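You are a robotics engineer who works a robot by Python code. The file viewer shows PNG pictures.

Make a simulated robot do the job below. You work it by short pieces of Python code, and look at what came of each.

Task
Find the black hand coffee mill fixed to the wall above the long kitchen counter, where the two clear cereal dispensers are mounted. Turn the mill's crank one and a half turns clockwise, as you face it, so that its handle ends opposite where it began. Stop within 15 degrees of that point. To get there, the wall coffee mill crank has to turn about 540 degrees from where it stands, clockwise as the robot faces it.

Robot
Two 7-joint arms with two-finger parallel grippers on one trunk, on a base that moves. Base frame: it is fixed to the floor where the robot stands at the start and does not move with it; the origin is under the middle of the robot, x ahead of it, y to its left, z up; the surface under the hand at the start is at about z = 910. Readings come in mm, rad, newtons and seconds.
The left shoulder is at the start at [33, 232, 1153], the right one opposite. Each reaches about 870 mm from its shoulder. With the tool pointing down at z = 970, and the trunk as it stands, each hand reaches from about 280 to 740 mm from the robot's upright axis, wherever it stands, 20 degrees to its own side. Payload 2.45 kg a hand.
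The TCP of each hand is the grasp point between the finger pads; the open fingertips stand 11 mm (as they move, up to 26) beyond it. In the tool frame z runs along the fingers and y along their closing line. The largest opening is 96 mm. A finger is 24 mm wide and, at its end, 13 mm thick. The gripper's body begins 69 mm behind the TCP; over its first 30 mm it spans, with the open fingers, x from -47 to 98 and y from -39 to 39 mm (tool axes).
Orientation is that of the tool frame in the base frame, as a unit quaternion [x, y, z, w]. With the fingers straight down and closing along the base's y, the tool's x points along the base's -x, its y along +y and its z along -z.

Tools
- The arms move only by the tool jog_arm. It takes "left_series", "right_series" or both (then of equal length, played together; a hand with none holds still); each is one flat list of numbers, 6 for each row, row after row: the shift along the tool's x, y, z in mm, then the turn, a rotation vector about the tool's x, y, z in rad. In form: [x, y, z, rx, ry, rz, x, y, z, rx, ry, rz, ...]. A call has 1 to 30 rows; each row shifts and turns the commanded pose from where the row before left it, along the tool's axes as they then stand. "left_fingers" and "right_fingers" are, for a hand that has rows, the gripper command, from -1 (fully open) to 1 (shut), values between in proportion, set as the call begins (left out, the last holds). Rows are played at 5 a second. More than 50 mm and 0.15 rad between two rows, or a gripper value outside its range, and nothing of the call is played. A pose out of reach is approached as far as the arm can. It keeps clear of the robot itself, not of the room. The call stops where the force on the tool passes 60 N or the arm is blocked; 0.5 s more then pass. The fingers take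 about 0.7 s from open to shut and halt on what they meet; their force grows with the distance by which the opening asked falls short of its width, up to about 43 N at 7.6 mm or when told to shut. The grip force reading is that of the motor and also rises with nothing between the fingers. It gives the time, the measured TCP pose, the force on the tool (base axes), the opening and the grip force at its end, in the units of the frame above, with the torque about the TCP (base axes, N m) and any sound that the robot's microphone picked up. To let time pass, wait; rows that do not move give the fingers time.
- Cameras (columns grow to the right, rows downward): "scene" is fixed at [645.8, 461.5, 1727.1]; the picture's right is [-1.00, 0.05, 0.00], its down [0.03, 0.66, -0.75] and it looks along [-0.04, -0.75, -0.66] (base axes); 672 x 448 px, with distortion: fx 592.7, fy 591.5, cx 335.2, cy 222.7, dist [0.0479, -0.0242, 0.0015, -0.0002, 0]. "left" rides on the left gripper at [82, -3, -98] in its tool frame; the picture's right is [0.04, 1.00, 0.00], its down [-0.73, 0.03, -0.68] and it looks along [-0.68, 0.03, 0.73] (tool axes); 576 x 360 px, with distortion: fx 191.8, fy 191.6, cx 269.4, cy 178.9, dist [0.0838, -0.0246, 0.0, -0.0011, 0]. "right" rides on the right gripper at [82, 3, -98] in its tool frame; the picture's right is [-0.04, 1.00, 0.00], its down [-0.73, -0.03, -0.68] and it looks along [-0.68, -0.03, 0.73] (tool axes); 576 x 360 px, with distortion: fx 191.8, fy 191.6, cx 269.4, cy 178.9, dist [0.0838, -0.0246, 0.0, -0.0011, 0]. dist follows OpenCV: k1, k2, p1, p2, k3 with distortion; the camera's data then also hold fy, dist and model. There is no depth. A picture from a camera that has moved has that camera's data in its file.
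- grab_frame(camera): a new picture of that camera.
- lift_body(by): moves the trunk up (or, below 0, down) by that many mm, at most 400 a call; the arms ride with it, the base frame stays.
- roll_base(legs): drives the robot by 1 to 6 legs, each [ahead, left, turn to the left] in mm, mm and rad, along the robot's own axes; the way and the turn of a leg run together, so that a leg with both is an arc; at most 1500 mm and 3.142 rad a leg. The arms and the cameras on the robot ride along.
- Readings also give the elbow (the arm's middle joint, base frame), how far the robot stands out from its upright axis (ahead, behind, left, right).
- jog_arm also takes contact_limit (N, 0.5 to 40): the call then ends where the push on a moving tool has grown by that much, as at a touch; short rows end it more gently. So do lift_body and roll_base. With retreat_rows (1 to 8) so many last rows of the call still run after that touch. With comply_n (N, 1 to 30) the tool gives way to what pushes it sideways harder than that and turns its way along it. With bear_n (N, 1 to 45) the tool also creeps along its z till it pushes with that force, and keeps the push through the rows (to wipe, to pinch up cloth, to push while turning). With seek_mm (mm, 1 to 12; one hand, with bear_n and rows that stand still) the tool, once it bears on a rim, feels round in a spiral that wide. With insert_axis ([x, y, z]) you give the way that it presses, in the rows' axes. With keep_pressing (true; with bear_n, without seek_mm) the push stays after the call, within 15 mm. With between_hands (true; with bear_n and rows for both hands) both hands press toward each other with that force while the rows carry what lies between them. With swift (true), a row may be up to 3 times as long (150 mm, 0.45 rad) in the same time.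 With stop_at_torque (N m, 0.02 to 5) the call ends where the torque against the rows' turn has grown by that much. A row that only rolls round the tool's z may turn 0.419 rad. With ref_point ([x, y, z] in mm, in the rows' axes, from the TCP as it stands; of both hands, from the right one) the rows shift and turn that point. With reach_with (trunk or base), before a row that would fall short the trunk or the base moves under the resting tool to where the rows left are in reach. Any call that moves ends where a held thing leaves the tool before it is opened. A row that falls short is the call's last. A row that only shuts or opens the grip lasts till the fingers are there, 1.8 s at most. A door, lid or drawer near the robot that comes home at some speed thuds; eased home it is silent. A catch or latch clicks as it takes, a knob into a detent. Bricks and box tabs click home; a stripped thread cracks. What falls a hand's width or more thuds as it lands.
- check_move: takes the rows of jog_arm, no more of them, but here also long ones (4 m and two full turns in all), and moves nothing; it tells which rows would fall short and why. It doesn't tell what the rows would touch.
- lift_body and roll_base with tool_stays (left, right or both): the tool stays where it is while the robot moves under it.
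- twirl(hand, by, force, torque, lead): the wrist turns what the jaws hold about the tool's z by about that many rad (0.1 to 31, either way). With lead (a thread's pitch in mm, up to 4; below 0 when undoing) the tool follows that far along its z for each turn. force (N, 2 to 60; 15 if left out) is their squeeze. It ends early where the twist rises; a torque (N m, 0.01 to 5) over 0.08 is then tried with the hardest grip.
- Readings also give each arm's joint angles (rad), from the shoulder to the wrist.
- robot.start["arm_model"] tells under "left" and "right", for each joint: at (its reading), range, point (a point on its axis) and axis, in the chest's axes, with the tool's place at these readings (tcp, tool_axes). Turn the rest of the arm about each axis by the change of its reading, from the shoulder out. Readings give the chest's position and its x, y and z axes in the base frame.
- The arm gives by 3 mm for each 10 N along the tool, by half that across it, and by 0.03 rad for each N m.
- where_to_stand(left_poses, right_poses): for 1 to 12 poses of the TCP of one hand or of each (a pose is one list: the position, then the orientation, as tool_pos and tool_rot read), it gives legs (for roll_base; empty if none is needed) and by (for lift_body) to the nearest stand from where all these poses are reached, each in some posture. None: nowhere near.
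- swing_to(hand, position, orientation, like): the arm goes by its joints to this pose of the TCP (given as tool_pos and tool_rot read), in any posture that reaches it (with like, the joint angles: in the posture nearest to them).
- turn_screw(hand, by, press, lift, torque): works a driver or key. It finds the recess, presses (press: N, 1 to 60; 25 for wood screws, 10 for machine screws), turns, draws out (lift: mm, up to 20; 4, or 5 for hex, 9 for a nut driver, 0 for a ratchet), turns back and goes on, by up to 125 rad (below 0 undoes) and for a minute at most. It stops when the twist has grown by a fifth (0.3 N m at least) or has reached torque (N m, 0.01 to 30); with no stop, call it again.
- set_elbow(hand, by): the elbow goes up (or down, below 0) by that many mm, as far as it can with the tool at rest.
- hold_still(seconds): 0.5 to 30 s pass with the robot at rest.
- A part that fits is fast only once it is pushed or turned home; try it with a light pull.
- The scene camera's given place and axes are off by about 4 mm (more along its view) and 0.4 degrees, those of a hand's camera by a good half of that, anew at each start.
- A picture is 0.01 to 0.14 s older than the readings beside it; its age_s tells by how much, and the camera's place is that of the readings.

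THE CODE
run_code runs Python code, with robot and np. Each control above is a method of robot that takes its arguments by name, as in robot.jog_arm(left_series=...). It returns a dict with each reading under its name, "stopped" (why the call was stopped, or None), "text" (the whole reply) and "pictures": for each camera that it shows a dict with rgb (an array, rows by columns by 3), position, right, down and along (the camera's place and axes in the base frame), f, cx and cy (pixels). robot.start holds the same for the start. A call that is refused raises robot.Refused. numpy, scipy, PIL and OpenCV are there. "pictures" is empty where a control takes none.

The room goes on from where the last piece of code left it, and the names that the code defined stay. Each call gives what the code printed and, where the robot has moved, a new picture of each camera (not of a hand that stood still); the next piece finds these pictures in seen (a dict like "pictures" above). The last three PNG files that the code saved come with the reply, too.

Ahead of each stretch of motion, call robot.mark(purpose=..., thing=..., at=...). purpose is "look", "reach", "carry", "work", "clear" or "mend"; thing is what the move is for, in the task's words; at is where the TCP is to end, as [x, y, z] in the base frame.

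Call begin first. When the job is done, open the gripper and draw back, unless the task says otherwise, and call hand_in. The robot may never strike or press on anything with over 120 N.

Request:
begin()

```text
The code runs in /workdir/runs/start0.
t: 0.0
left_tool_pos: [505.8, 146.9, 1352.0]
left_tool_rot: [-0.001, 1.0, 0.0, -0.001]
left_contact_force: [-0.5, -0.4, 0.3]
left_ft_torque: [0.01, -0.01, 0.0]
left_finger_gap: 95.8
left_grip_force: 0.0
left_joint angles: [2.515, 0.239, -1.995, 0.852, -0.808, 2.007, -2.543]
left_elbow: [259.0, 288.0, 1407.1]
right_tool_pos: [531.5, -333.0, 1335.9]
right_tool_rot: [0.001, 1.0, 0.0, 0.0]
right_contact_force: [-0.6, -0.1, 1.3]
right_ft_torque: [-0.01, 0.0, 0.04]
right_finger_gap: 95.8
right_grip_force: 0.1
right_joint angles: [2.536, 0.429, -2.288, 0.731, -0.853, 2.007, -2.978]
right_elbow: [249.3, -356.0, 1394.0]
trunk travel left (down, up): [-320.0, 246.0]
robot x, y, heading: [-1.4, 0.4, -0.002]
stands out: [579.0, 276.0, 365.0, 432.0]
chest position: [16.9, -0.2, 1153.0]
chest axes: [[0.9979, 0.0001, -0.0641], [0.0, 1.0, 0.0009], [0.0641, -0.0009, 0.9979]]
at 0 s; pictures: scene, right, left
```

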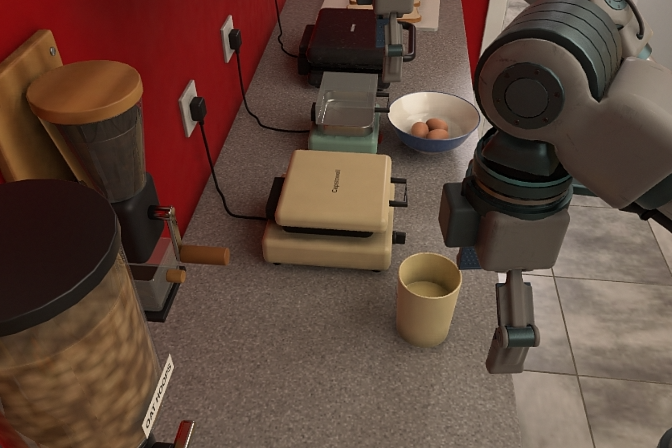

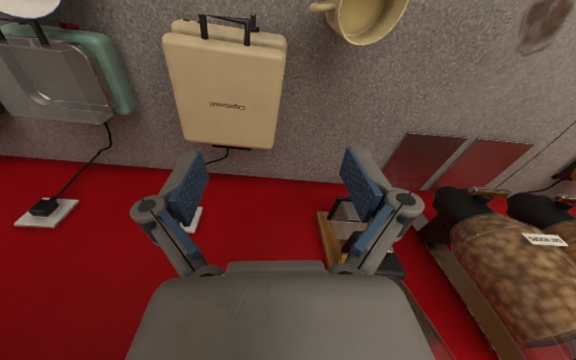

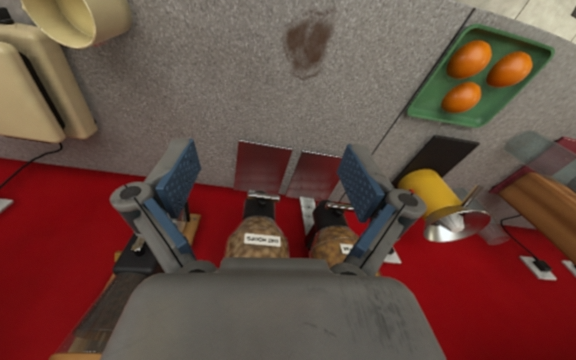

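```python
import numpy as np, cv2
from PIL import Image
S=robot.start
print(S.keys())
print(S['text'] if 'text' in S else '')
P=S['pictures']
for k,v in P.items():
    print(k,{a:(b if a!='rgb' else b.shape) for a,b in v.items()})
print(S['arm_model'])
def crop(p,box,s,name):
    im=Image.fromarray(p['rgb']).crop(box)
    im=im.resize((im.width*s,im.height*s),Image.BICUBIC); im.save(name)
crop(P['scene'],(90,160,250,330),6,'a.png')
crop(P['left'],(40,190,220,360),6,'b.png')
crop(P['right'],(290,170,470,330),6,'c.png')
```

```text
dict_keys(['stopped', 'text', 't', 'left_tool_pos', 'left_tool_rot', 'left_contact_force', 'left_ft_torque', 'left_finger_gap', 'left_grip_force', 'left_joint angles', 'left_elbow', 'right_tool_pos', 'right_tool_rot', 'right_contact_force', 'right_ft_torque', 'right_finger_gap', 'right_grip_force', 'right_joint angles', 'right_elbow', 'trunk travel left (down, up)', 'robot x, y, heading', 'stands out', 'chest position', 'chest axes', 'pictures', 'arm_model'])
t: 0.0
left_tool_pos: [505.8, 146.9, 1352.0]
left_tool_rot: [-0.001, 1.0, 0.0, -0.001]
left_contact_force: [-0.5, -0.4, 0.3]
left_ft_torque: [0.01, -0.01, 0.0]
left_finger_gap: 95.8
left_grip_force: 0.0
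left_joint angles: [2.515, 0.239, -1.995, 0.852, -0.808, 2.007, -2.543]
left_elbow: [259.0, 288.0, 1407.1]
right_tool_pos: [531.5, -333.0, 1335.9]
right_tool_rot: [0.001, 1.0, 0.0, 0.0]
right_contact_force: [-0.6, -0.1, 1.3]
right_ft_torque: [-0.01, 0.0, 0.04]
right_finger_gap: 95.8
right_grip_force: 0.1
right_joint angles: [2.536, 0.429, -2.288, 0.731, -0.853, 2.007, -2.978]
right_elbow: [249.3, -356.0, 1394.0]
trunk travel left (down, up): [-320.0, 246.0]
robot x, y, heading: [-1.4, 0.4, -0.002]
stands out: [579.0, 276.0, 365.0, 432.0]
chest position: [16.9, -0.2, 1153.0]
chest axes: [[0.9979, 0.0001, -0.0641], [0.0, 1.0, 0.0009], [0.0641, -0.0009, 0.9979]]
scene {'position': array([ 645.8,  461.5, 1727.1]), 'right': array([-0.9989,  0.0466,  0.    ]), 'down': array([ 0.0307,  0.6573, -0.753 ]), 'along': array([-0.0351, -0.7522, -0.658 ]), 'f': 592.7, 'cx': 335.2, 'cy': 222.7, 'fy': 591.5, 'dist': array([ 0.0479, -0.0242,  0.0015, -0.0002,  0.    ]), 'model': 'radial', 'age_s': 0.018, 'rgb': (448, 672, 3)}
right {'position': array([ 448.9, -331.9, 1434.4]), 'right': array([0.0416, 0.9991, 0.0013]), 'down': array([ 0.7346, -0.0315,  0.6777]), 'along': array([ 0.6772, -0.0273, -0.7354]), 'f': 191.8, 'cx': 269.4, 'cy': 178.9, 'fy': 191.6, 'dist': array([ 0.0838, -0.0246,  0.    , -0.0011,  0.    ]), 'model': 'radial', 'age_s': 0.036, 'rgb': (360, 576, 3)}
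left {'position': array([ 424.1,  144.3, 1449.8]), 'right': array([-0.0408,  0.9991,  0.    ]), 'down': array([0.7334, 0.0299, 0.6791]), 'along': array([ 0.6785,  0.0277, -0.734 ]), 'f': 191.8, 'cx': 269.4, 'cy': 178.9, 'fy': 191.6, 'dist': array([ 0.0838, -0.0246,  0.    , -0.0011,  0.    ]), 'model': 'radial', 'age_s': 0.045, 'rgb': (360, 576, 3)}
{'left': {'at': [2.51554, 0.23859, -1.99421, 0.85085, -0.80739, 2.0073, -2.54225], 'range': [[-1.15192, 2.96706], [-0.40143, 2.56563], [-2.56563, 2.56563], [0.03491, 2.51327], [-2.86234, 2.86234], [-2.00713, 2.00713], [-3.00197, 3.00197]], 'point': [[15.0, 162.4, 0.9], [15.0, 233.4, 0.8], [73.2, 257.8, 82.1], [223.2, 287.8, 269.9], [299.7, 259.3, 337.2], [454.5, 149.5, 439.1], [458.3, 149.4, 384.2]], 'axis': [[-0.0001, -1.0, 0.0009], [-0.8129, 0.0006, 0.5824], [-0.5659, -0.237, -0.7897], [0.6846, 0.3986, -0.6103], [-0.7186, 0.5098, -0.473], [0.5619, 0.8264, 0.0372], [-0.0677, 0.0011, 0.9977]], 'slides': [False, False, False, False, False, False, False], 'tcp': [468.5, 149.3, 233.0], 'tool_axes': [[-0.9977, -0.0012, -0.0677], [-0.0011, 1.0, -0.0012], [0.0677, -0.0011, -0.9977]]}, 'right': {'at': [2.53509, 0.43005, -2.28778, 0.73077, -0.85277, 2.0073, -2.97753], 'range': [[-1.15192, 2.96706], [-0.40143, 2.56563], [-2.56563, 2.56563], [0.03491, 2.51327], [-2.86234, 2.86234], [-2.00713, 2.00713], [-3.00197, 3.00197]], 'point': [[14.9, -160.4, 1.2], [14.9, -231.4, 1.2], [67.9, -274.2, 78.4], [213.5, -353.4, 255.0], [295.2, -362.5, 321.7], [481.3, -330.8, 425.5], [485.0, -330.8, 370.6]], 'axis': [[-0.0001, -1.0, 0.0009], [0.8241, -0.0006, -0.5664], [0.5148, -0.4164, 0.7494], [-0.4659, 0.5979, 0.6522], [0.8637, 0.1471, 0.4821], [-0.1617, 0.9868, -0.0114], [0.0675, -0.0004, -0.9977]], 'slides': [False, False, False, False, False, False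, False], 'tcp': [495.2, -330.9, 219.4], 'tool_axes': [[-0.9977, 0.0012, -0.0675], [0.0012, 1.0, -0.0003], [0.0675, -0.0004, -0.9977]]}}
at 0 s; pictures: a.png, b.png, c.png
```

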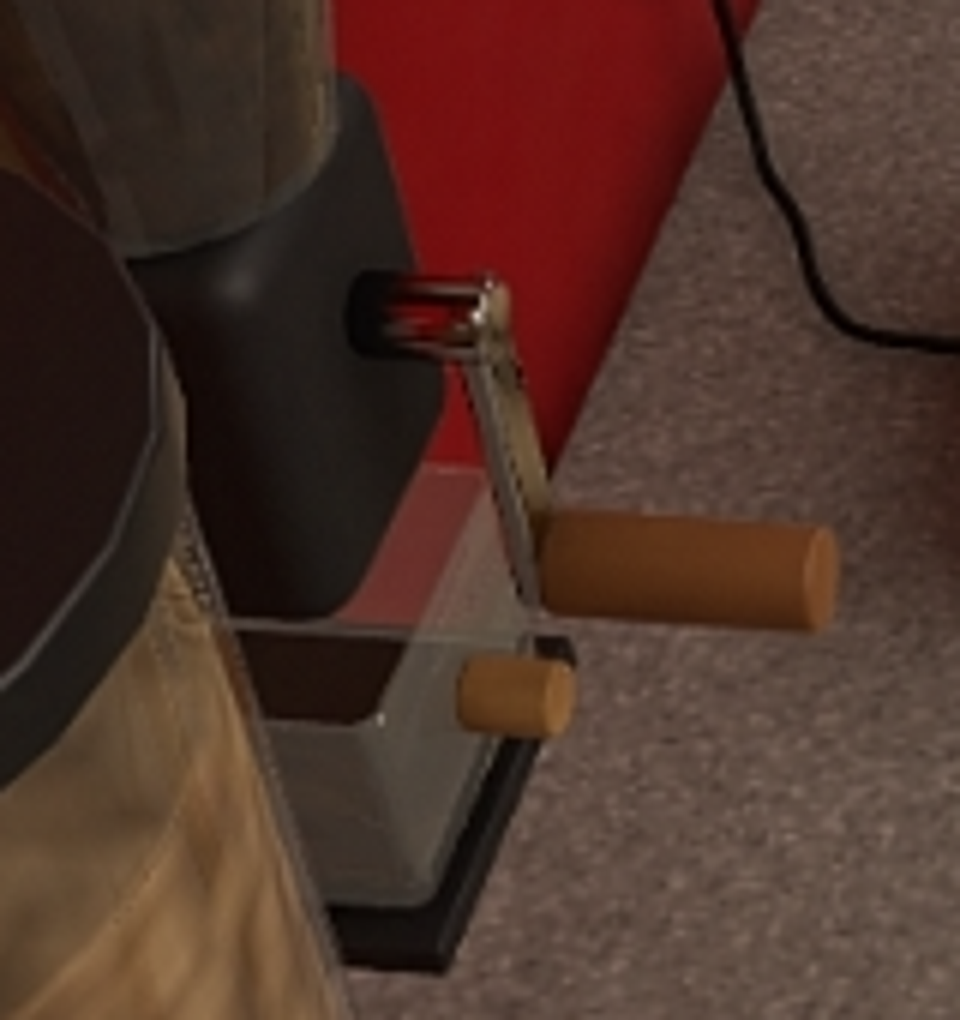

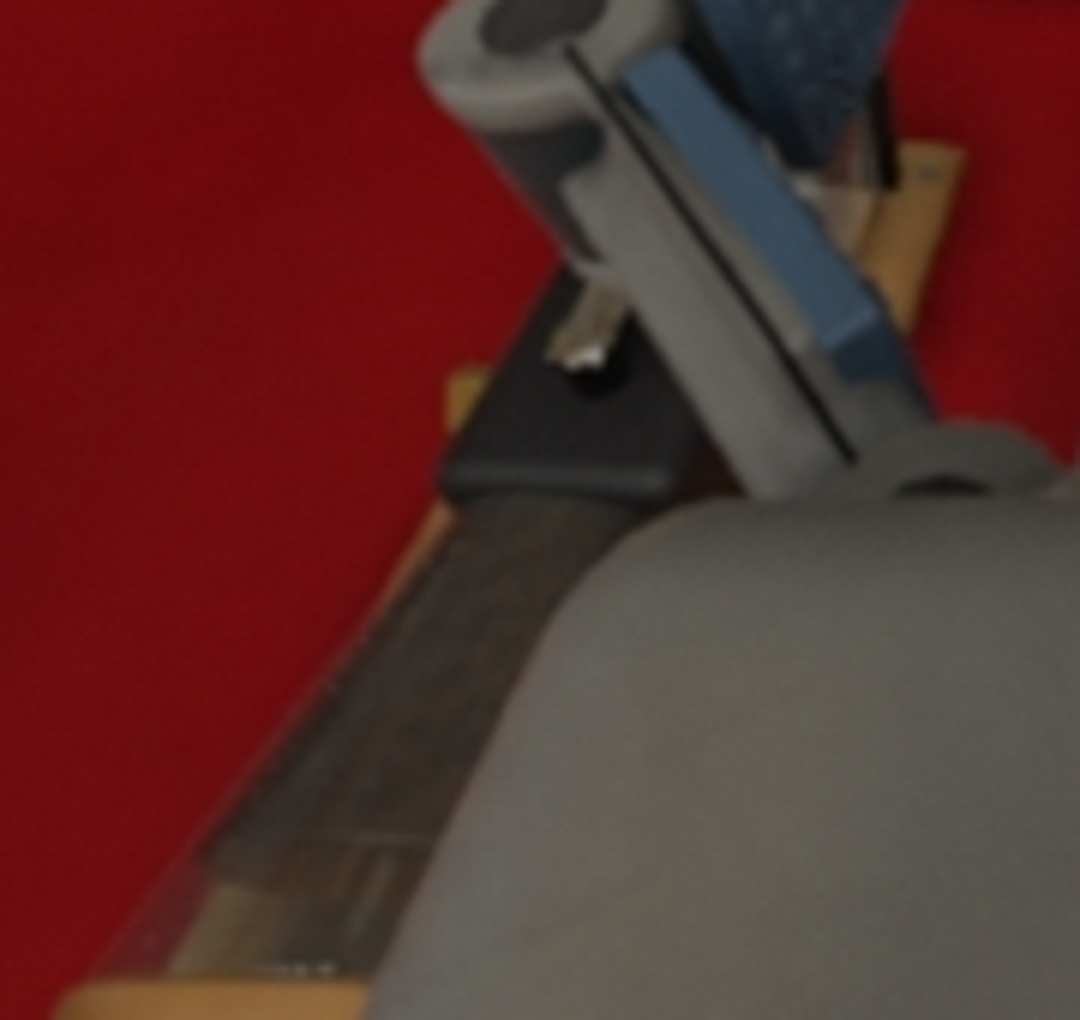

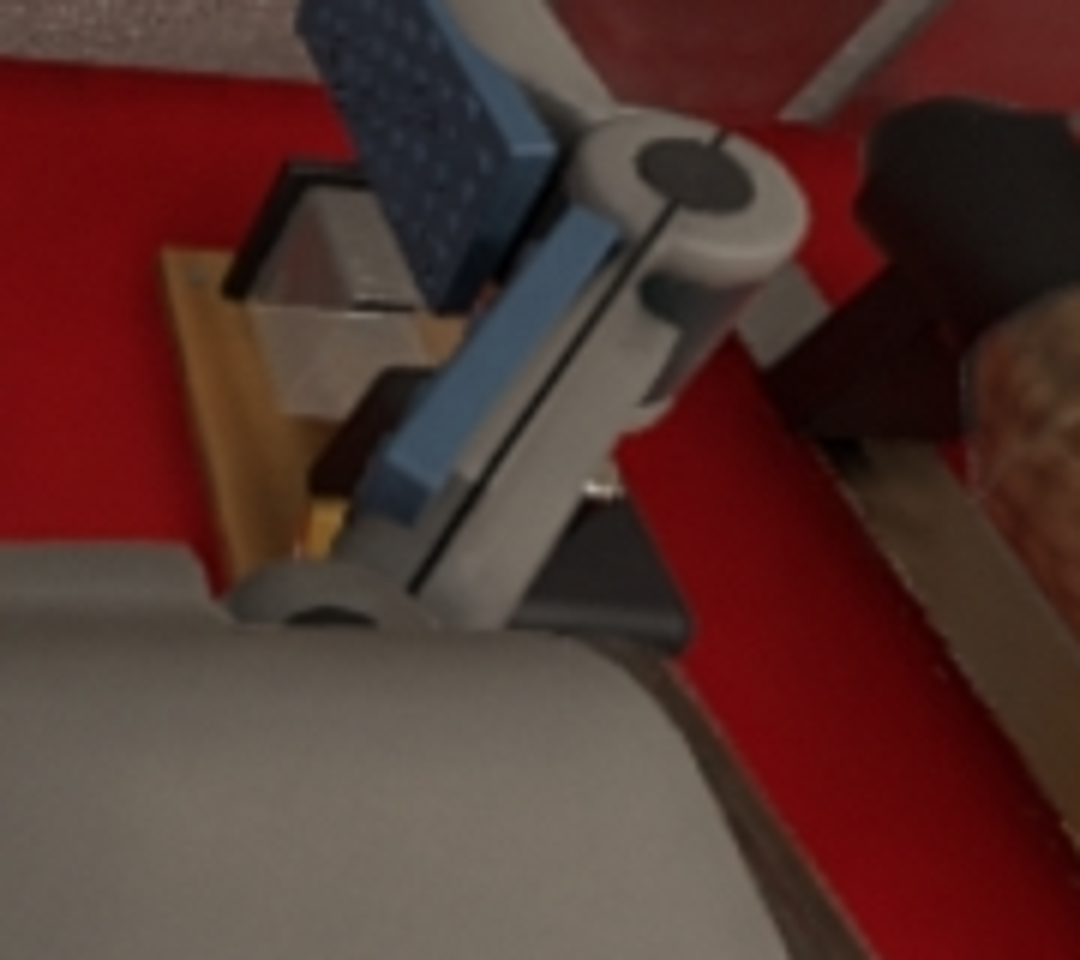

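```python
from scipy.spatial.transform import Rotation as Rot
def K(p): return np.array([[p['f'],0,p['cx']],[0,p['fy'],p['cy']],[0,0,1.]])
def Rc(p): return np.array([p['right'],p['down'],p['along']])
def ray(p,uv):
    n=cv2.undistortPointsIter(np.array([[uv]],float),K(p),np.array(p['dist']),None,None,(3,100,1e-10))[0,0]
    d=Rc(p).T@np.array([n[0],n[1],1]); return np.array(p['position'],float),d/np.linalg.norm(d)
def proj(p,X):
    X=np.atleast_2d(np.array(X,float)); Xc=(X-p['position'])@Rc(p).T
    return cv2.projectPoints(Xc,np.zeros(3),np.zeros(3),K(p),np.array(p['dist']))[0][:,0]
def tri(obs):
    A=np.zeros((3,3));b=np.zeros(3)
    for p,uv in obs:
        o,d=ray(p,uv);M=np.eye(3)-np.outer(d,d);A+=M;b+=M@o
    X=np.linalg.solve(A,b)
    return X.round(1),[(proj(p,X)[0]-uv).round(1) for p,uv in obs]
def onplane(p,uv,ax,val):
    o,d=ray(p,uv); return (o+d*(val-o[ax])/d[ax]).round(1)
def c2(box,s,x,y): return (box[0]+(x+.5)/s-.5, box[1]+(y+.5)/s-.5)
sc,L,R=P['scene'],P['left'],P['right']
a=lambda x,y:c2((90,160),6,x,y); b=lambda x,y:c2((40,190),6,x,y); c=lambda x,y:c2((290,170),6,x,y)
print('hub',tri([(sc,a(495,315)),(L,b(582,345)),(R,c(598,482))]))
print('hub',tri([(sc,a(495,315)),(L,b(582,345))]))
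for uv in [(0,157),(100,164),(250,177),(340,183)]: print('wall R',onplane(R,uv,2,910))
for uv in [(0,159),(100,172),(220,187)]: print('wall L',onplane(L,uv,2,910))
for uv in [(182,240),(216,160),(250,84)]: print('wall S',onplane(sc,uv,2,910))
H=tri([(sc,a(495,315)),(L,b(582,345)),(R,c(598,482))])[0]
print('handle base',onplane(sc,a(540,563),0,H[0]))
```

```text
hub (array([ 821.3, -115.3, 1244.8]), [array([1.7, 2.3]), array([-0.6,  1.6]), array([-0.9, -0. ])])
hub (array([ 824.6, -119.7, 1241.6]), [array([0., 2.]), array([-1.4,  0.9])])
wall R [  801.9 -1192.9   910. ]
wall R [ 840.7 -908.7  910. ]
wall R [ 919.2 -422.3  910. ]
wall R [964.1 -87.1 910. ]
wall L [ 870.2 -719.6  910. ]
wall L [ 914.2 -435.8  910. ]
wall L [974.8 -29.2 910. ]
wall S [ 914. -434.  910.]
wall S [ 874.8 -712.8  910. ]
wall S [  816.9 -1086.2   910. ]
handle base [ 821.3 -101.2 1190.2]
at 0 s; pictures: none, as the robot has not moved
```

```python
W=np.array([[801.9,-1192.9],[840.7,-908.7],[919.2,-422.3],[964.1,-87.1],[870.2,-719.6],[914.2,-435.8],[974.8,-29.2],[914,-434],[874.8,-712.8],[816.9,-1086.2]])
k=np.polyfit(W[:,1],W[:,0],1); ang=np.arctan(k[0]); print(k,np.degrees(ang))
n=np.array([np.cos(ang),-np.sin(ang),0]); t=np.array([np.sin(ang),np.cos(ang),0]); up=np.array([0,0,1.])
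def onpl(p,uv,X0,nn):
    o,d=ray(p,uv); return o+d*((X0-o)@nn)/(d@nn)
H0=onpl(sc,a(495,315),H,n)
B=onpl(sc,a(540,563),H,n); print(H0,B,(B-H0)@t,(B-H0)[2],np.linalg.norm(B-H0))
for l in (40,50,55,60,65,70): print(l,proj(sc,B-n*l),a(820,580))
print('diam',105/6*np.linalg.norm(B-sc['position'])/592.7)
print('mug rim',tri([(sc,(429.5,275)),(R,(371,5)),(L,(62,18))]))
print('mug base',onplane(sc,(422,322),2,910))
print('toaster corner',tri([(sc,(277,221)),(R,(273,148))]),tri([(sc,(386,229)),(R,(285,52))]))
def rows_from(p0,R0,poses):
    out=[];p=np.array(p0,float);Rr=R0
    for q,Q in poses:
        out+=list(Rr.inv().apply(np.array(q)-p))+list((Rr.inv()*Q).as_rotvec()); p=np.array(q,float);Rr=Q
    return [float(x) for x in out]
Rg=Rot.from_matrix(np.column_stack([-up,t,n]))
for hand in ('right','left'):
    p0=S[hand+'_tool_pos'];R0=Rot.from_quat(S[hand+'_tool_rot'])
    C=H-n*38
    poses=[(B-n*140,Rg)]+[(C+60*(np.sin(th)*t-np.cos(th)*up),Rg) for th in np.radians(np.arange(15,400,30))]
    print(hand,robot.check_move(**{hand+'_series':rows_from(p0,R0,poses)})['text'])
```

```text
[1.49160119e-01 9.79002669e+02] 8.48369707235721
[ 821.76522454 -112.18103934 1251.16955697] [ 822.72102019 -105.77318945 1185.89190824] 6.478741046082764 -65.27764873223259 65.59836514388864
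40 [[209.71193134 255.51719519]] (226.25, 256.25)
50 [[217.26528281 256.04828439]] (226.25, 256.25)
55 [[221.04563118 256.31440489]] (226.25, 256.25)
60 [[224.82847726 256.5809153 ]] (226.25, 256.25)
65 [[228.61385895 256.84782016]] (226.25, 256.25)
70 [[232.40181487 257.115124  ]] (226.25, 256.25)
diam 23.731294931879503
mug rim (array([ 468.8, -181.9, 1043.6]), [array([-1.6,  2.2]), array([ 0.9, -0.2]), array([-4.2, -1.9])])
mug base [ 462.5 -200.7  910. ]
toaster corner (array([ 711.3, -333.7, 1039.3]), [array([0.2, 0.1]), array([-0.1,  0.2])]) (array([ 520.4, -307.5, 1035.9]), [array([0.3, 0.1]), array([-0.1,  0.4])])
right every row is in reach
left every row is in reach
at 0 s; pictures: scene
```

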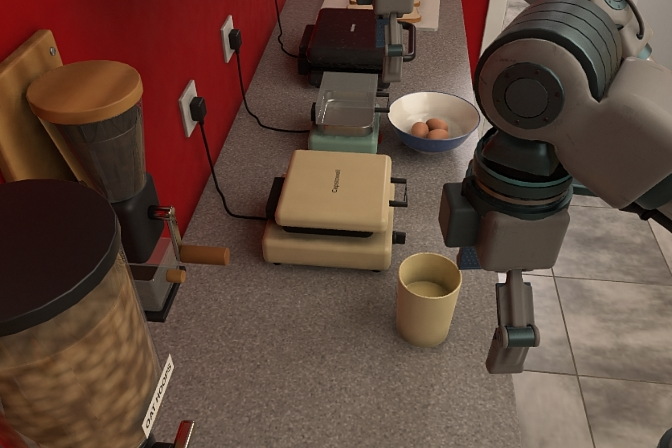

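```python
AM=S['arm_model']
def fk(hand,q,st=S):
    m=AM[hand];T=np.eye(4);pts=[];axs=[]
    for i in range(7):
        p=np.array(m['point'][i]);ax=np.array(m['axis'][i]);ax/=np.linalg.norm(ax)
        pts.append(T[:3,:3]@p+T[:3,3]);axs.append(T[:3,:3]@ax)
        Rm=Rot.from_rotvec(ax*(q[i]-m['at'][i])).as_matrix();Ti=np.eye(4);Ti[:3,:3]=Rm;Ti[:3,3]=p-Rm@p;T=T@Ti
    Cm=np.array(st['chest axes']).T;cp=np.array(st['chest position'])
    tcp=Cm@(T[:3,:3]@np.array(m['tcp'])+T[:3,3])+cp
    Rt=Cm@T[:3,:3]@np.array(m['tool_axes']).T
    return tcp,Rot.from_matrix(Rt),[Cm@p+cp for p in pts],[Cm@x for x in axs]
def ik(hand,q,p,Q,st=S):
    q=np.array(q,float);rg=np.array(AM[hand]['range'])
    for it in range(40):
        tcp,Rt,pts,axs=fk(hand,q,st)
        e=np.r_[(p-tcp)/300,(Q*Rt.inv()).as_rotvec()]
        if np.linalg.norm(e)<1e-4:break
        J=np.array([np.r_[np.cross(x,tcp-pp)/300,x] for pp,x in zip(pts,axs)]).T
        dq=J.T@np.linalg.solve(J@J.T+1e-4*np.eye(6),e)
        lim=((q>=rg[:,1])&(dq>0))|((q<=rg[:,0])&(dq<0))
        if lim.any(): J[:,lim]=0;dq=J.T@np.linalg.solve(J@J.T+1e-4*np.eye(6),e)
        q=np.clip(q+dq,rg[:,0],rg[:,1])
    return q,np.linalg.norm(e)
np.set_printoptions(precision=3,suppress=True,linewidth=170)
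for hand in ('right','left'):
    q0=S[hand+'_joint angles'];f=fk(hand,q0);print(hand,f[0],f[1].as_quat(),f[2][3])
    for roll in (0,-90,90):
        p0=np.array(S[hand+'_tool_pos']);R0=Rot.from_quat(S[hand+'_tool_rot']);q=np.array(q0)
        Q=Rg*Rot.from_rotvec([0,0,np.radians(roll)]);p1=B-n*140
        rv=(R0.inv()*Q).as_rotvec();qs=[q];me=0
        for s in np.linspace(0,1,21)[1:]:
            q,e=ik(hand,q,p0+(p1-p0)*s,R0*Rot.from_rotvec(rv*s));qs.append(q);me=max(me,e)
        print(' roll',roll,'pre',q,'err',round(me,4),'travel',np.abs(np.diff(qs,axis=0)).sum(0),'elbow',fk(hand,q)[2][3])
        qs=[];me=0
        for th in np.radians(np.arange(5,546,15)):
            q,e=ik(hand,q,H-n*38+62*(np.sin(th)*t-np.cos(th)*up),Q);qs.append(q);me=max(me,e)
        print('   circle',np.min(qs,0),np.max(qs,0),round(me,4))
```

```text
right [ 525.077 -330.822 1340.357] [ 0.     1.    -0.     0.002] [ 246.16  -353.474 1393.752]
 roll 0 pre [ 2.38   0.085 -2.509  1.695 -2.607  1.161 -0.804] err 0.0001 travel [0.488 0.575 0.275 1.146 1.754 1.647 2.174] elbow [ 300.009 -242.649 1369.112]
   circle [ 2.161 -0.076 -2.551  1.026 -2.703  0.747 -1.247] [ 2.37   0.215 -2.433  1.36  -2.337  0.914 -0.9  ] 0.0
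 roll -90 pre [ 2.412  0.038 -2.565  1.695 -2.581  1.13  -2.318] err 0.0 travel [0.328 0.397 0.278 1.011 1.728 1.034 0.679] elbow [ 293.712 -228.077 1376.951]
   circle [ 2.166 -0.083 -2.565  1.026 -2.698  0.74  -2.809] [ 2.376  0.207 -2.447  1.36  -2.329  0.909 -2.46 ] 0.0
 roll 90 pre [ 2.207  0.262 -2.242  1.695 -2.737  1.282  0.516] err 0.0001 travel [0.747 0.699 0.665 1.281 2.006 2.463 3.494] elbow [ 325.162 -297.601 1321.34 ]
   circle [ 2.041  0.035 -2.262  1.026 -2.803  0.866  0.148] [ 2.237  0.355 -2.145  1.36  -2.503  0.993  0.447] 0.0
left [ 499.558  149.219 1355.047] [-0.     1.     0.     0.001] [ 257.071  287.528 1408.131]
 roll 0 pre [ 2.272 -0.118 -2.357  1.455 -2.67   0.993 -0.863] err 0.0001 travel [0.337 0.461 0.368 0.885 1.862 1.471 1.68 ] elbow [ 315.802  171.458 1338.262]
   circle [ 1.778 -0.401 -2.427  0.357 -2.862  0.517 -1.894] [ 2.192 -0.002 -1.345  0.942 -2.056  0.762 -1.009] 0.1124
 roll -90 pre [ 2.154 -0.019 -2.18   1.456 -2.754  1.062  0.532] err 0.0001 travel [0.71  0.716 0.822 1.025 1.982 2.528 3.075] elbow [ 337.398  201.869 1309.27 ]
   circle [ 1.779 -0.401 -2.22   0.357 -2.862  0.574 -0.32 ] [ 2.122 -0.002 -1.354  0.942 -2.235  0.762  0.408] 0.1072
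 roll 90 pre [ 2.333 -0.185 -2.457  1.455 -2.627  0.947 -2.329] err 0.0 travel [0.238 0.424 0.462 0.721 1.819 1.06  0.575] elbow [ 301.805  151.036 1350.829]
   circle [ 1.914 -0.401 -2.566  0.511 -2.712  0.432 -3.002] [ 2.227 -0.079 -2.189  0.942 -1.869  0.707 -2.485] 0.1729
at 0 s; pictures: none, as the robot has not moved
```

```python
def ease(N,r=2):
    v=np.minimum(np.minimum(np.arange(1,N+1),np.arange(N,0,-1))/(r+1),1);return np.cumsum(v)/v.sum()
p0=np.array(S['right_tool_pos']);R0=Rot.from_quat(S['right_tool_rot'])
p1=B-n*112; rv=(R0.inv()*Rg).as_rotvec()
poses=[(p0+(p1-p0)*s,R0*Rot.from_rotvec(rv*s)) for s in ease(14)]
rows=rows_from(p0,R0,poses)
ck=robot.check_move(right_series=rows);print(ck['text'])
if 'every row' in ck['text']:
    robot.mark(purpose='reach',thing="coffee mill's crank handle",at=[float(x) for x in p1])
    r1=robot.jog_arm(right_series=rows);print(r1['text']);print(p1,Rg.as_quat())
```

```text
every row is in reach
t: 3.9
left_tool_pos: [505.9, 148.4, 1350.6]
left_tool_rot: [-0.001, 1.0, 0.0, -0.001]
left_contact_force: [0.5, 0.4, -0.4]
left_ft_torque: [-0.01, 0.01, 0.01]
left_finger_gap: 95.8
left_grip_force: 0.1
left_joint angles: [2.517, 0.239, -1.993, 0.853, -0.806, 2.007, -2.541]
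left_elbow: [255.8, 287.1, 1411.1]
right_tool_pos: [711.7, -87.5, 1185.5]
right_tool_rot: [0.053, 0.705, -0.052, 0.705]
right_contact_force: [0.3, -0.4, 0.7]
right_ft_torque: [0.01, 0.01, -0.02]
right_finger_gap: 95.8
right_grip_force: 0.1
right_joint angles: [2.176, 0.26, -2.224, 1.611, -2.751, 1.229, -1.091]
right_elbow: [332.0, -298.3, 1314.1]
right joints allow a turn about the tool's z of: [4.189, -2.094]
trunk travel left (down, up): [-320.0, 246.0]
robot x, y, heading: [-1.4, 0.4, -0.002]
stands out: [731.0, 276.0, 367.0, 372.0]
chest position: [18.0, 0.5, 1152.9]
chest axes: [[0.9979, 0.0, -0.0643], [-0.0001, 1.0, -0.0003], [0.0643, 0.0003, 0.9979]]
[ 711.947  -89.25  1185.892] [ 0.052  0.705 -0.052  0.705]
at 4 s; pictures: scene, right
```

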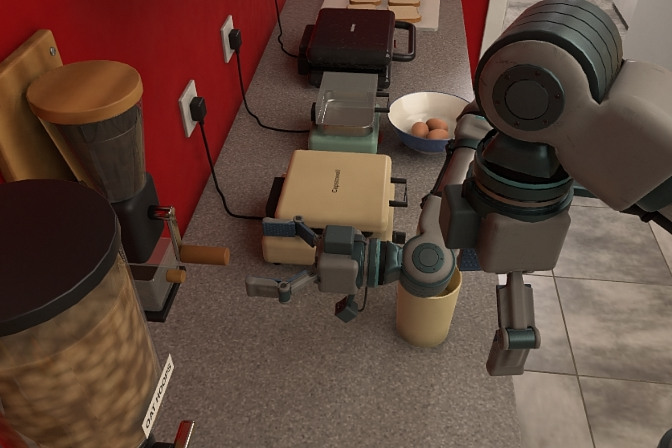

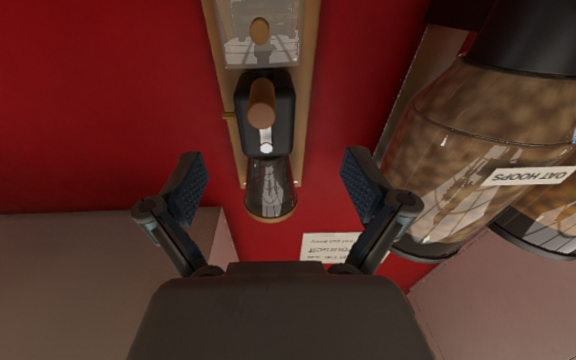

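```python
def avg(cam,N=8):
    ps=[robot.grab_frame(camera=cam)['pictures'][cam] for _ in range(N)]
    p=dict(ps[-1]);p['rgb']=np.mean([x['rgb'] for x in ps],0).round().astype(np.uint8);return p
R1=avg('right');S1=avg('scene')
print({k:v for k,v in R1.items() if k!='rgb'})
crop(R1,(215,60,315,170),10,'a.png')
im=Image.fromarray(R1['rgb']).crop((290,222,400,275)).rotate(180);im.resize((1100,530),Image.BICUBIC).save('b.png')
crop(S1,(140,195,240,290),10,'c.png')
```

```text
{'position': array([ 615.3,  -70.1, 1104.8]), 'right': array([0.149, 0.988, 0.039]), 'down': array([-0.676,  0.073,  0.734]), 'along': array([ 0.722, -0.136,  0.678]), 'f': 191.8, 'cx': 269.4, 'cy': 178.9, 'fy': 191.6, 'dist': array([ 0.084, -0.025,  0.   , -0.001,  0.   ]), 'model': 'radial', 'age_s': 0.043}
at 4 s; pictures: a.png, b.png, c.png
```

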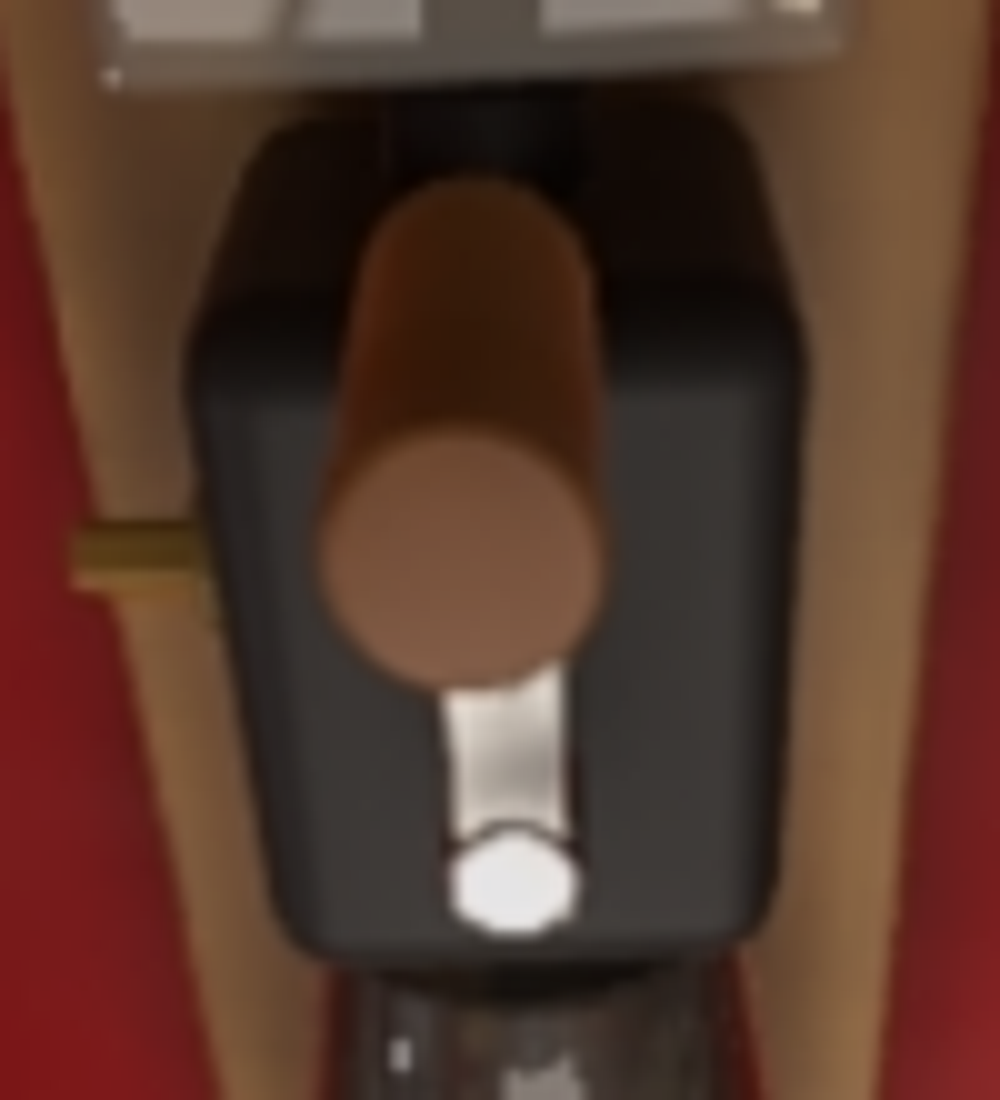

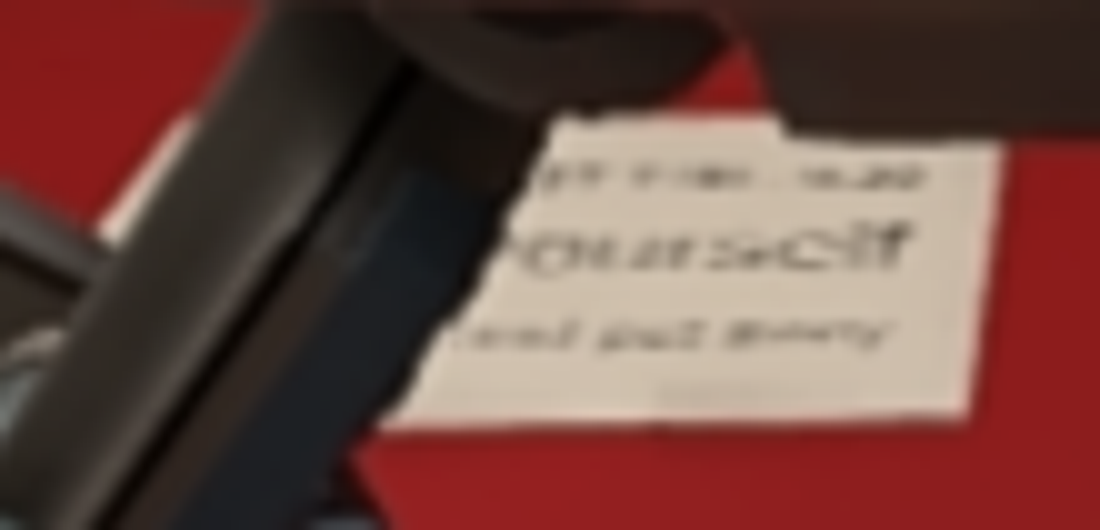

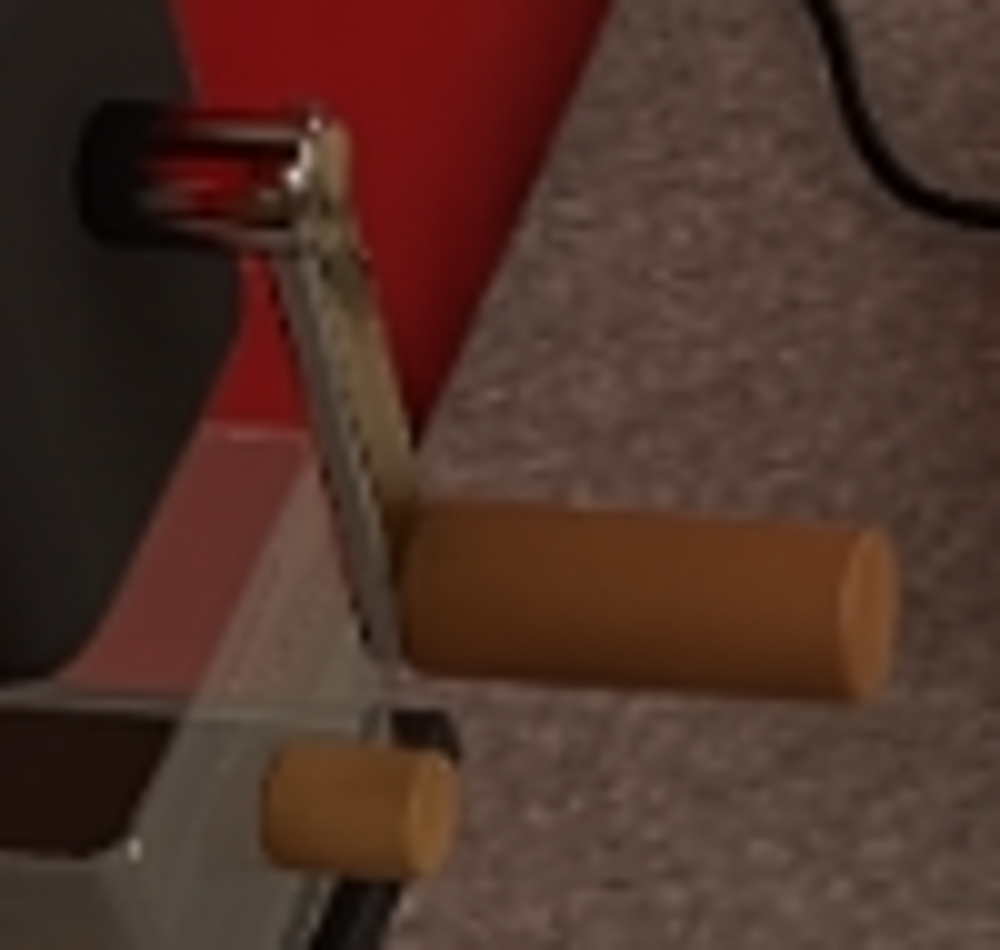

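```python
a1=lambda x,y:c2((215,60),10,x,y); s1=lambda x,y:c2((140,195),10,x,y)
hub=tri([(R1,a1(515,882)),(S1,s1(325,182))]);he=tri([(R1,a1(463,562)),(S1,s1(866,615))]);hb=tri([(R1,a1(478,297)),(S1,s1(428,587))])
kn=tri([(R1,(259.7,32)),(S1,s1(430,815))])
print(hub,he,hb,kn,sep='\n')
def loc(X,O): d=np.array(X)-O;return np.array([d@n,d@t,d[2]])
print('he',loc(he[0],hub[0]),'hb',loc(hb[0],hub[0]),'knob',loc(kn[0],hub[0]))
d=hb[0]-he[0];print(d/np.linalg.norm(d),n)
# check of the scene camera against the right hand's finger tips
p=np.array(r1['right_tool_pos']);Q=Rot.from_quat(r1['right_tool_rot'])
im=Image.fromarray(S1['rgb']).crop((235,205,335,315)).resize((1000,1100),Image.BICUBIC);im=np.array(im)
for sx in(-12,12):
  for sy in (-61,-48,48,61):
    uv=proj(S1,p+Q.apply([sx,sy,11]))[0];cv2.circle(im,(int((uv[0]-235+.5)*10),int((uv[1]-205+.5)*10)),5,(0,255,0),-1)
Image.fromarray(im).save('a.png')
```

```text
(array([ 823.7, -113. , 1247.1]), [array([-1.1,  1.2]), array([-0.8,  1.4])])
(array([ 764.5, -104.3, 1176.5]), [array([-2.1,  2.3]), array([-0.8,  1.7])])
(array([ 822.9, -113.4, 1175.3]), [array([-1.8,  2. ]), array([-0.7,  1.9])])
(array([ 829.9, -114.2, 1130.6]), [array([-2.3,  2.9]), array([-0.5,  2.1])])
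he [-59.836  -0.129 -70.6  ] hb [ -0.732  -0.514 -71.8  ] knob [   6.309   -0.272 -116.5  ]
[ 0.988 -0.154 -0.02 ] [ 0.989 -0.148  0.   ]
at 4 s; pictures: a.png
```

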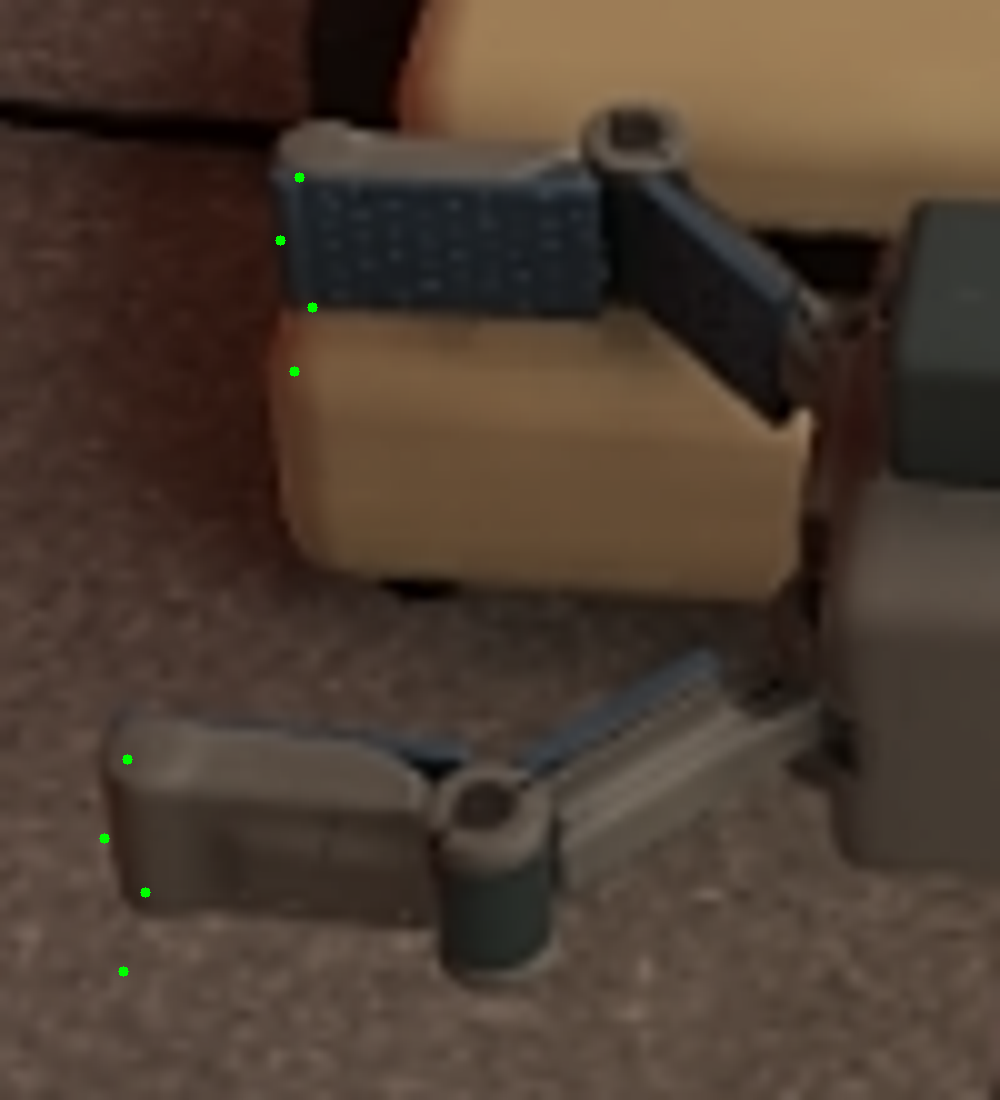

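```python
def over(pic,box,s,pts,name):
    im=np.array(Image.fromarray(pic['rgb']).crop(box).resize(((box[2]-box[0])*s,(box[3]-box[1])*s),Image.BICUBIC))
    for X in pts:
        uv=proj(pic,X)[0];xy=(int((uv[0]-box[0]+.5)*s),int((uv[1]-box[1]+.5)*s));cv2.circle(im,xy,4,(0,255,0),-1)
        if 0<xy[0]<im.shape[1] and len(pts)<12:print(name,xy)
    Image.fromarray(im).save(name)
ps=np.array(S['right_tool_pos']);Qs=Rot.from_quat(S['right_tool_rot'])
pts=[ps+Qs.apply([sx,sy,11]) for sx in(-12,12) for sy in (-47.9,47.9)]
over(R,(120,140,220,240),10,pts,'a.png');over(R,(330,140,430,240),10,pts,'b.png')
```

```text
a.png (899, 351)
a.png (806, 81)
b.png (81, 311)
b.png (157, 31)
at 4 s; pictures: a.png, b.png
```

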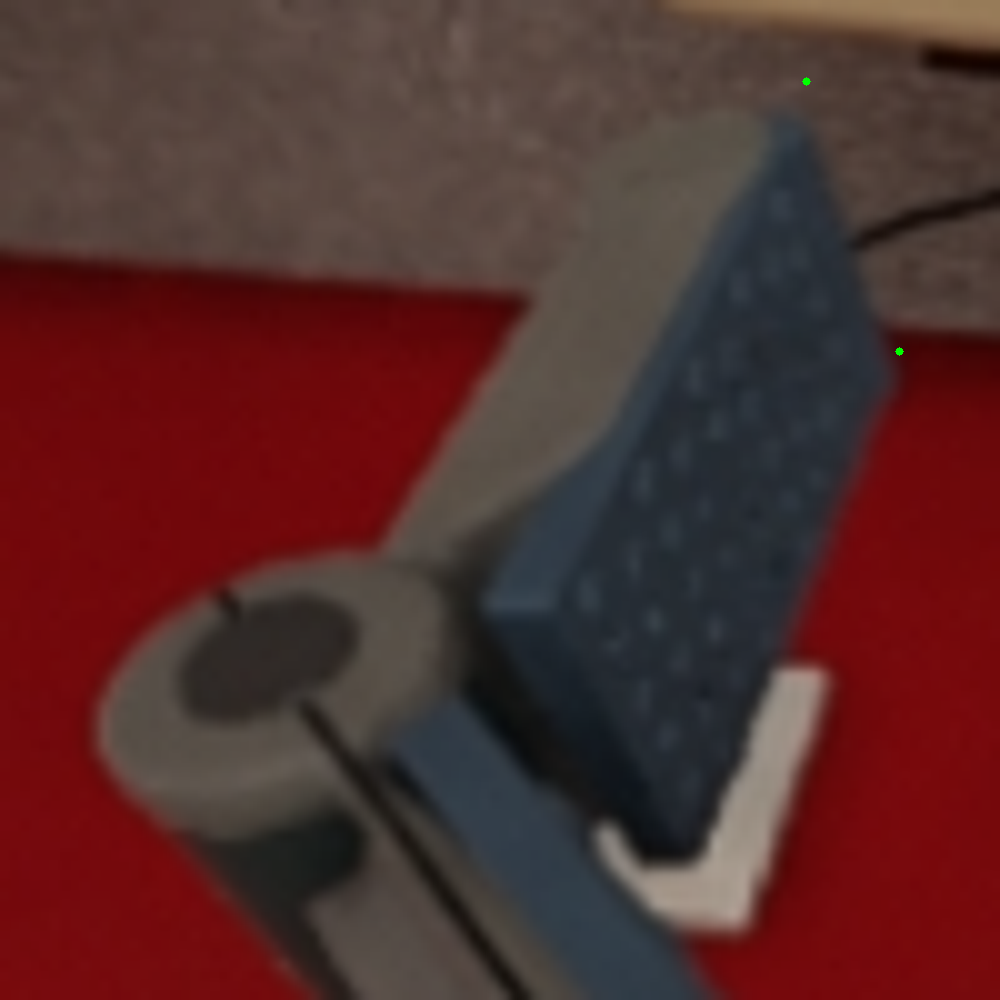

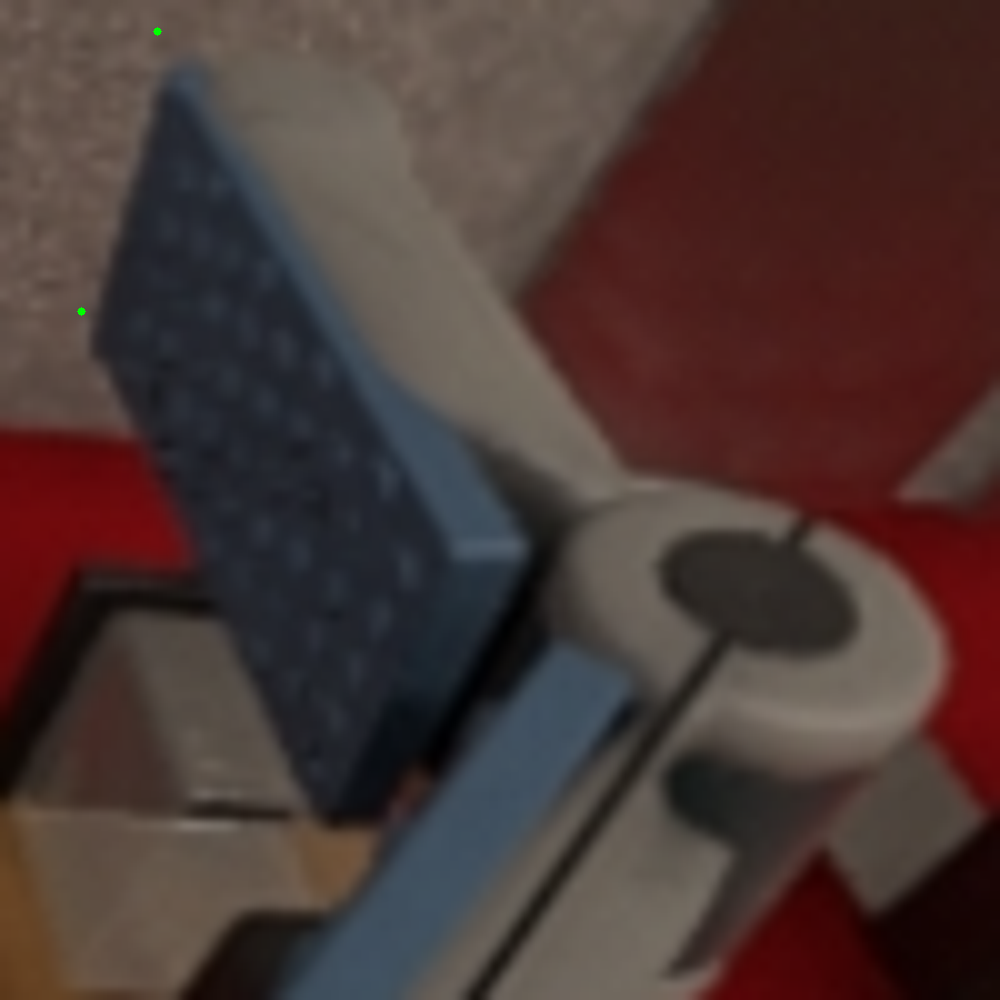

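```python
for ds,dr in [((0.1,6),(-.3,-1.3)),((0.1,5.5),(-.3,0)),((0.1,5),(-.3,-2))]:
    A1=lambda x,y:np.array(a1(x,y))+dr; S_=lambda x,y:np.array(s1(x,y))+ds
    hub=tri([(R1,A1(515,882)),(S1,S_(325,182))]);he=tri([(R1,A1(463,562)),(S1,S_(866,615))]);hb=tri([(R1,A1(478,297)),(S1,S_(428,587))])
    print(hub,he,hb,sep='\n');print('he',loc(he[0],hub[0]),'hb',loc(hb[0],hub[0]))
    print('hub by hand cameras',tri([(R1,A1(515,882)),(L,b(580,348)),(R,np.array(c(598,482))+dr)]))
print('diam',28.8*((he[0]-R1['position'])@R1['along'])/191.8/1.01)
```

```text
(array([ 822.8, -111.1, 1242. ]), [array([ 0.4, -0.4]), array([ 0.3, -0.5])])
(array([ 763.3, -101.7, 1172.1]), [array([ 0.7, -0.7]), array([ 0.3, -0.6])])
(array([ 821.9, -110.8, 1171.2]), [array([ 0.6, -0.6]), array([ 0.2, -0.6])])
he [-60.236   0.519 -69.9  ] hb [ -0.934   0.164 -70.8  ]
hub by hand cameras (array([ 820.8, -113.3, 1242.5]), [array([-1.5,  0.7]), array([ 1.3, -0.1]), array([0.1, 0. ])])
(array([ 822.3, -110.8, 1243.4]), [array([ 0.5, -0.6]), array([ 0.4, -0.7])])
(array([ 763.1, -101.7, 1173.1]), [array([ 0.7, -0.8]), array([ 0.3, -0.6])])
(array([ 821.7, -110.8, 1172.3]), [array([ 0.6, -0.7]), array([ 0.2, -0.7])])
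he [-59.895   0.267 -70.3  ] hb [ -0.593  -0.089 -71.1  ]
hub by hand cameras (array([ 820.9, -113.5, 1243.9]), [array([-1.6,  0.2]), array([0.8, 0.6]), array([ 0.3, -0.6])])
(array([ 823.3, -111.8, 1242.1]), [array([-0.1,  0.1]), array([-0.1,  0.1])])
(array([ 763.6, -102.4, 1172.4]), [array([ 0., -0.]), array([ 0., -0.])])
(array([ 822.3, -111.5, 1171.3]), [array([-0.,  0.]), array([-0.,  0.])])
he [-60.434   0.49  -69.7  ] hb [ -1.033   0.149 -70.8  ]
hub by hand cameras (array([ 820.7, -113.1, 1241.7]), [array([-1.5,  0.9]), array([ 1.5, -0.5]), array([-0.1,  0.3])])
diam 23.387577901898656
at 4 s; pictures: none, as the robot has not moved
```

```python
HUB=np.array([823.,-111.7,1242.1]);RAD=70.
C=HUB-n*40; G=C-RAD*up
def pose(r): return np.array(r['right_tool_pos']),Rot.from_quat(r['right_tool_rot'])
d=G-p1; dn=n*(d@n); dl=d-dn
poses=[(p1+dn*s+dl*np.sin(min(1,s/0.55)*np.pi/2),Rg) for s in ease(6)]
robot.mark(purpose='reach',thing="coffee mill's crank handle",at=[float(x) for x in G])
r2=robot.jog_arm(right_series=rows_from(p1,Rg,poses),right_fingers=0.0)
print(r2['text']);print(G,loc(pose(r2)[0],G))
R2=avg('right',4);S2=avg('scene',4)
crop(R2,(200,90,350,240),7,'a.png');crop(S2,(140,190,290,310),7,'b.png')
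```

```text
t: 5.5
left_tool_pos: [506.0, 148.3, 1350.6]
left_tool_rot: [-0.001, 1.0, 0.0, -0.001]
left_contact_force: [0.0, 0.2, 0.2]
left_ft_torque: [0.01, -0.03, 0.01]
left_finger_gap: 95.8
left_grip_force: 0.1
left_joint angles: [2.517, 0.239, -1.993, 0.855, -0.806, 2.007, -2.539]
left_elbow: [255.8, 287.1, 1411.1]
right_tool_pos: [780.6, -105.7, 1173.4]
right_tool_rot: [0.052, 0.707, -0.053, 0.704]
right_contact_force: [-1.3, 0.3, 0.5]
right_ft_torque: [0.02, -0.03, 0.0]
right_finger_gap: 48.5
right_grip_force: 0.1
right_joint angles: [2.063, 0.211, -2.239, 1.309, -2.789, 1.028, -1.122]
right_elbow: [348.7, -279.6, 1277.2]
right joints allow a turn about the tool's z of: [4.189, -2.094]
trunk travel left (down, up): [-320.0, 246.0]
robot x, y, heading: [-1.4, 0.4, -0.002]
stands out: [810.0, 276.0, 367.0, 361.0]
chest position: [18.3, 0.6, 1152.9]
chest axes: [[0.9979, 0.0, -0.0646], [0.0, 1.0, -0.0003], [0.0646, 0.0003, 0.9979]]
[ 783.438 -105.799 1172.1  ] [-2.821 -0.321  1.3  ]
at 6 s; pictures: scene, right, a.png, b.png
```

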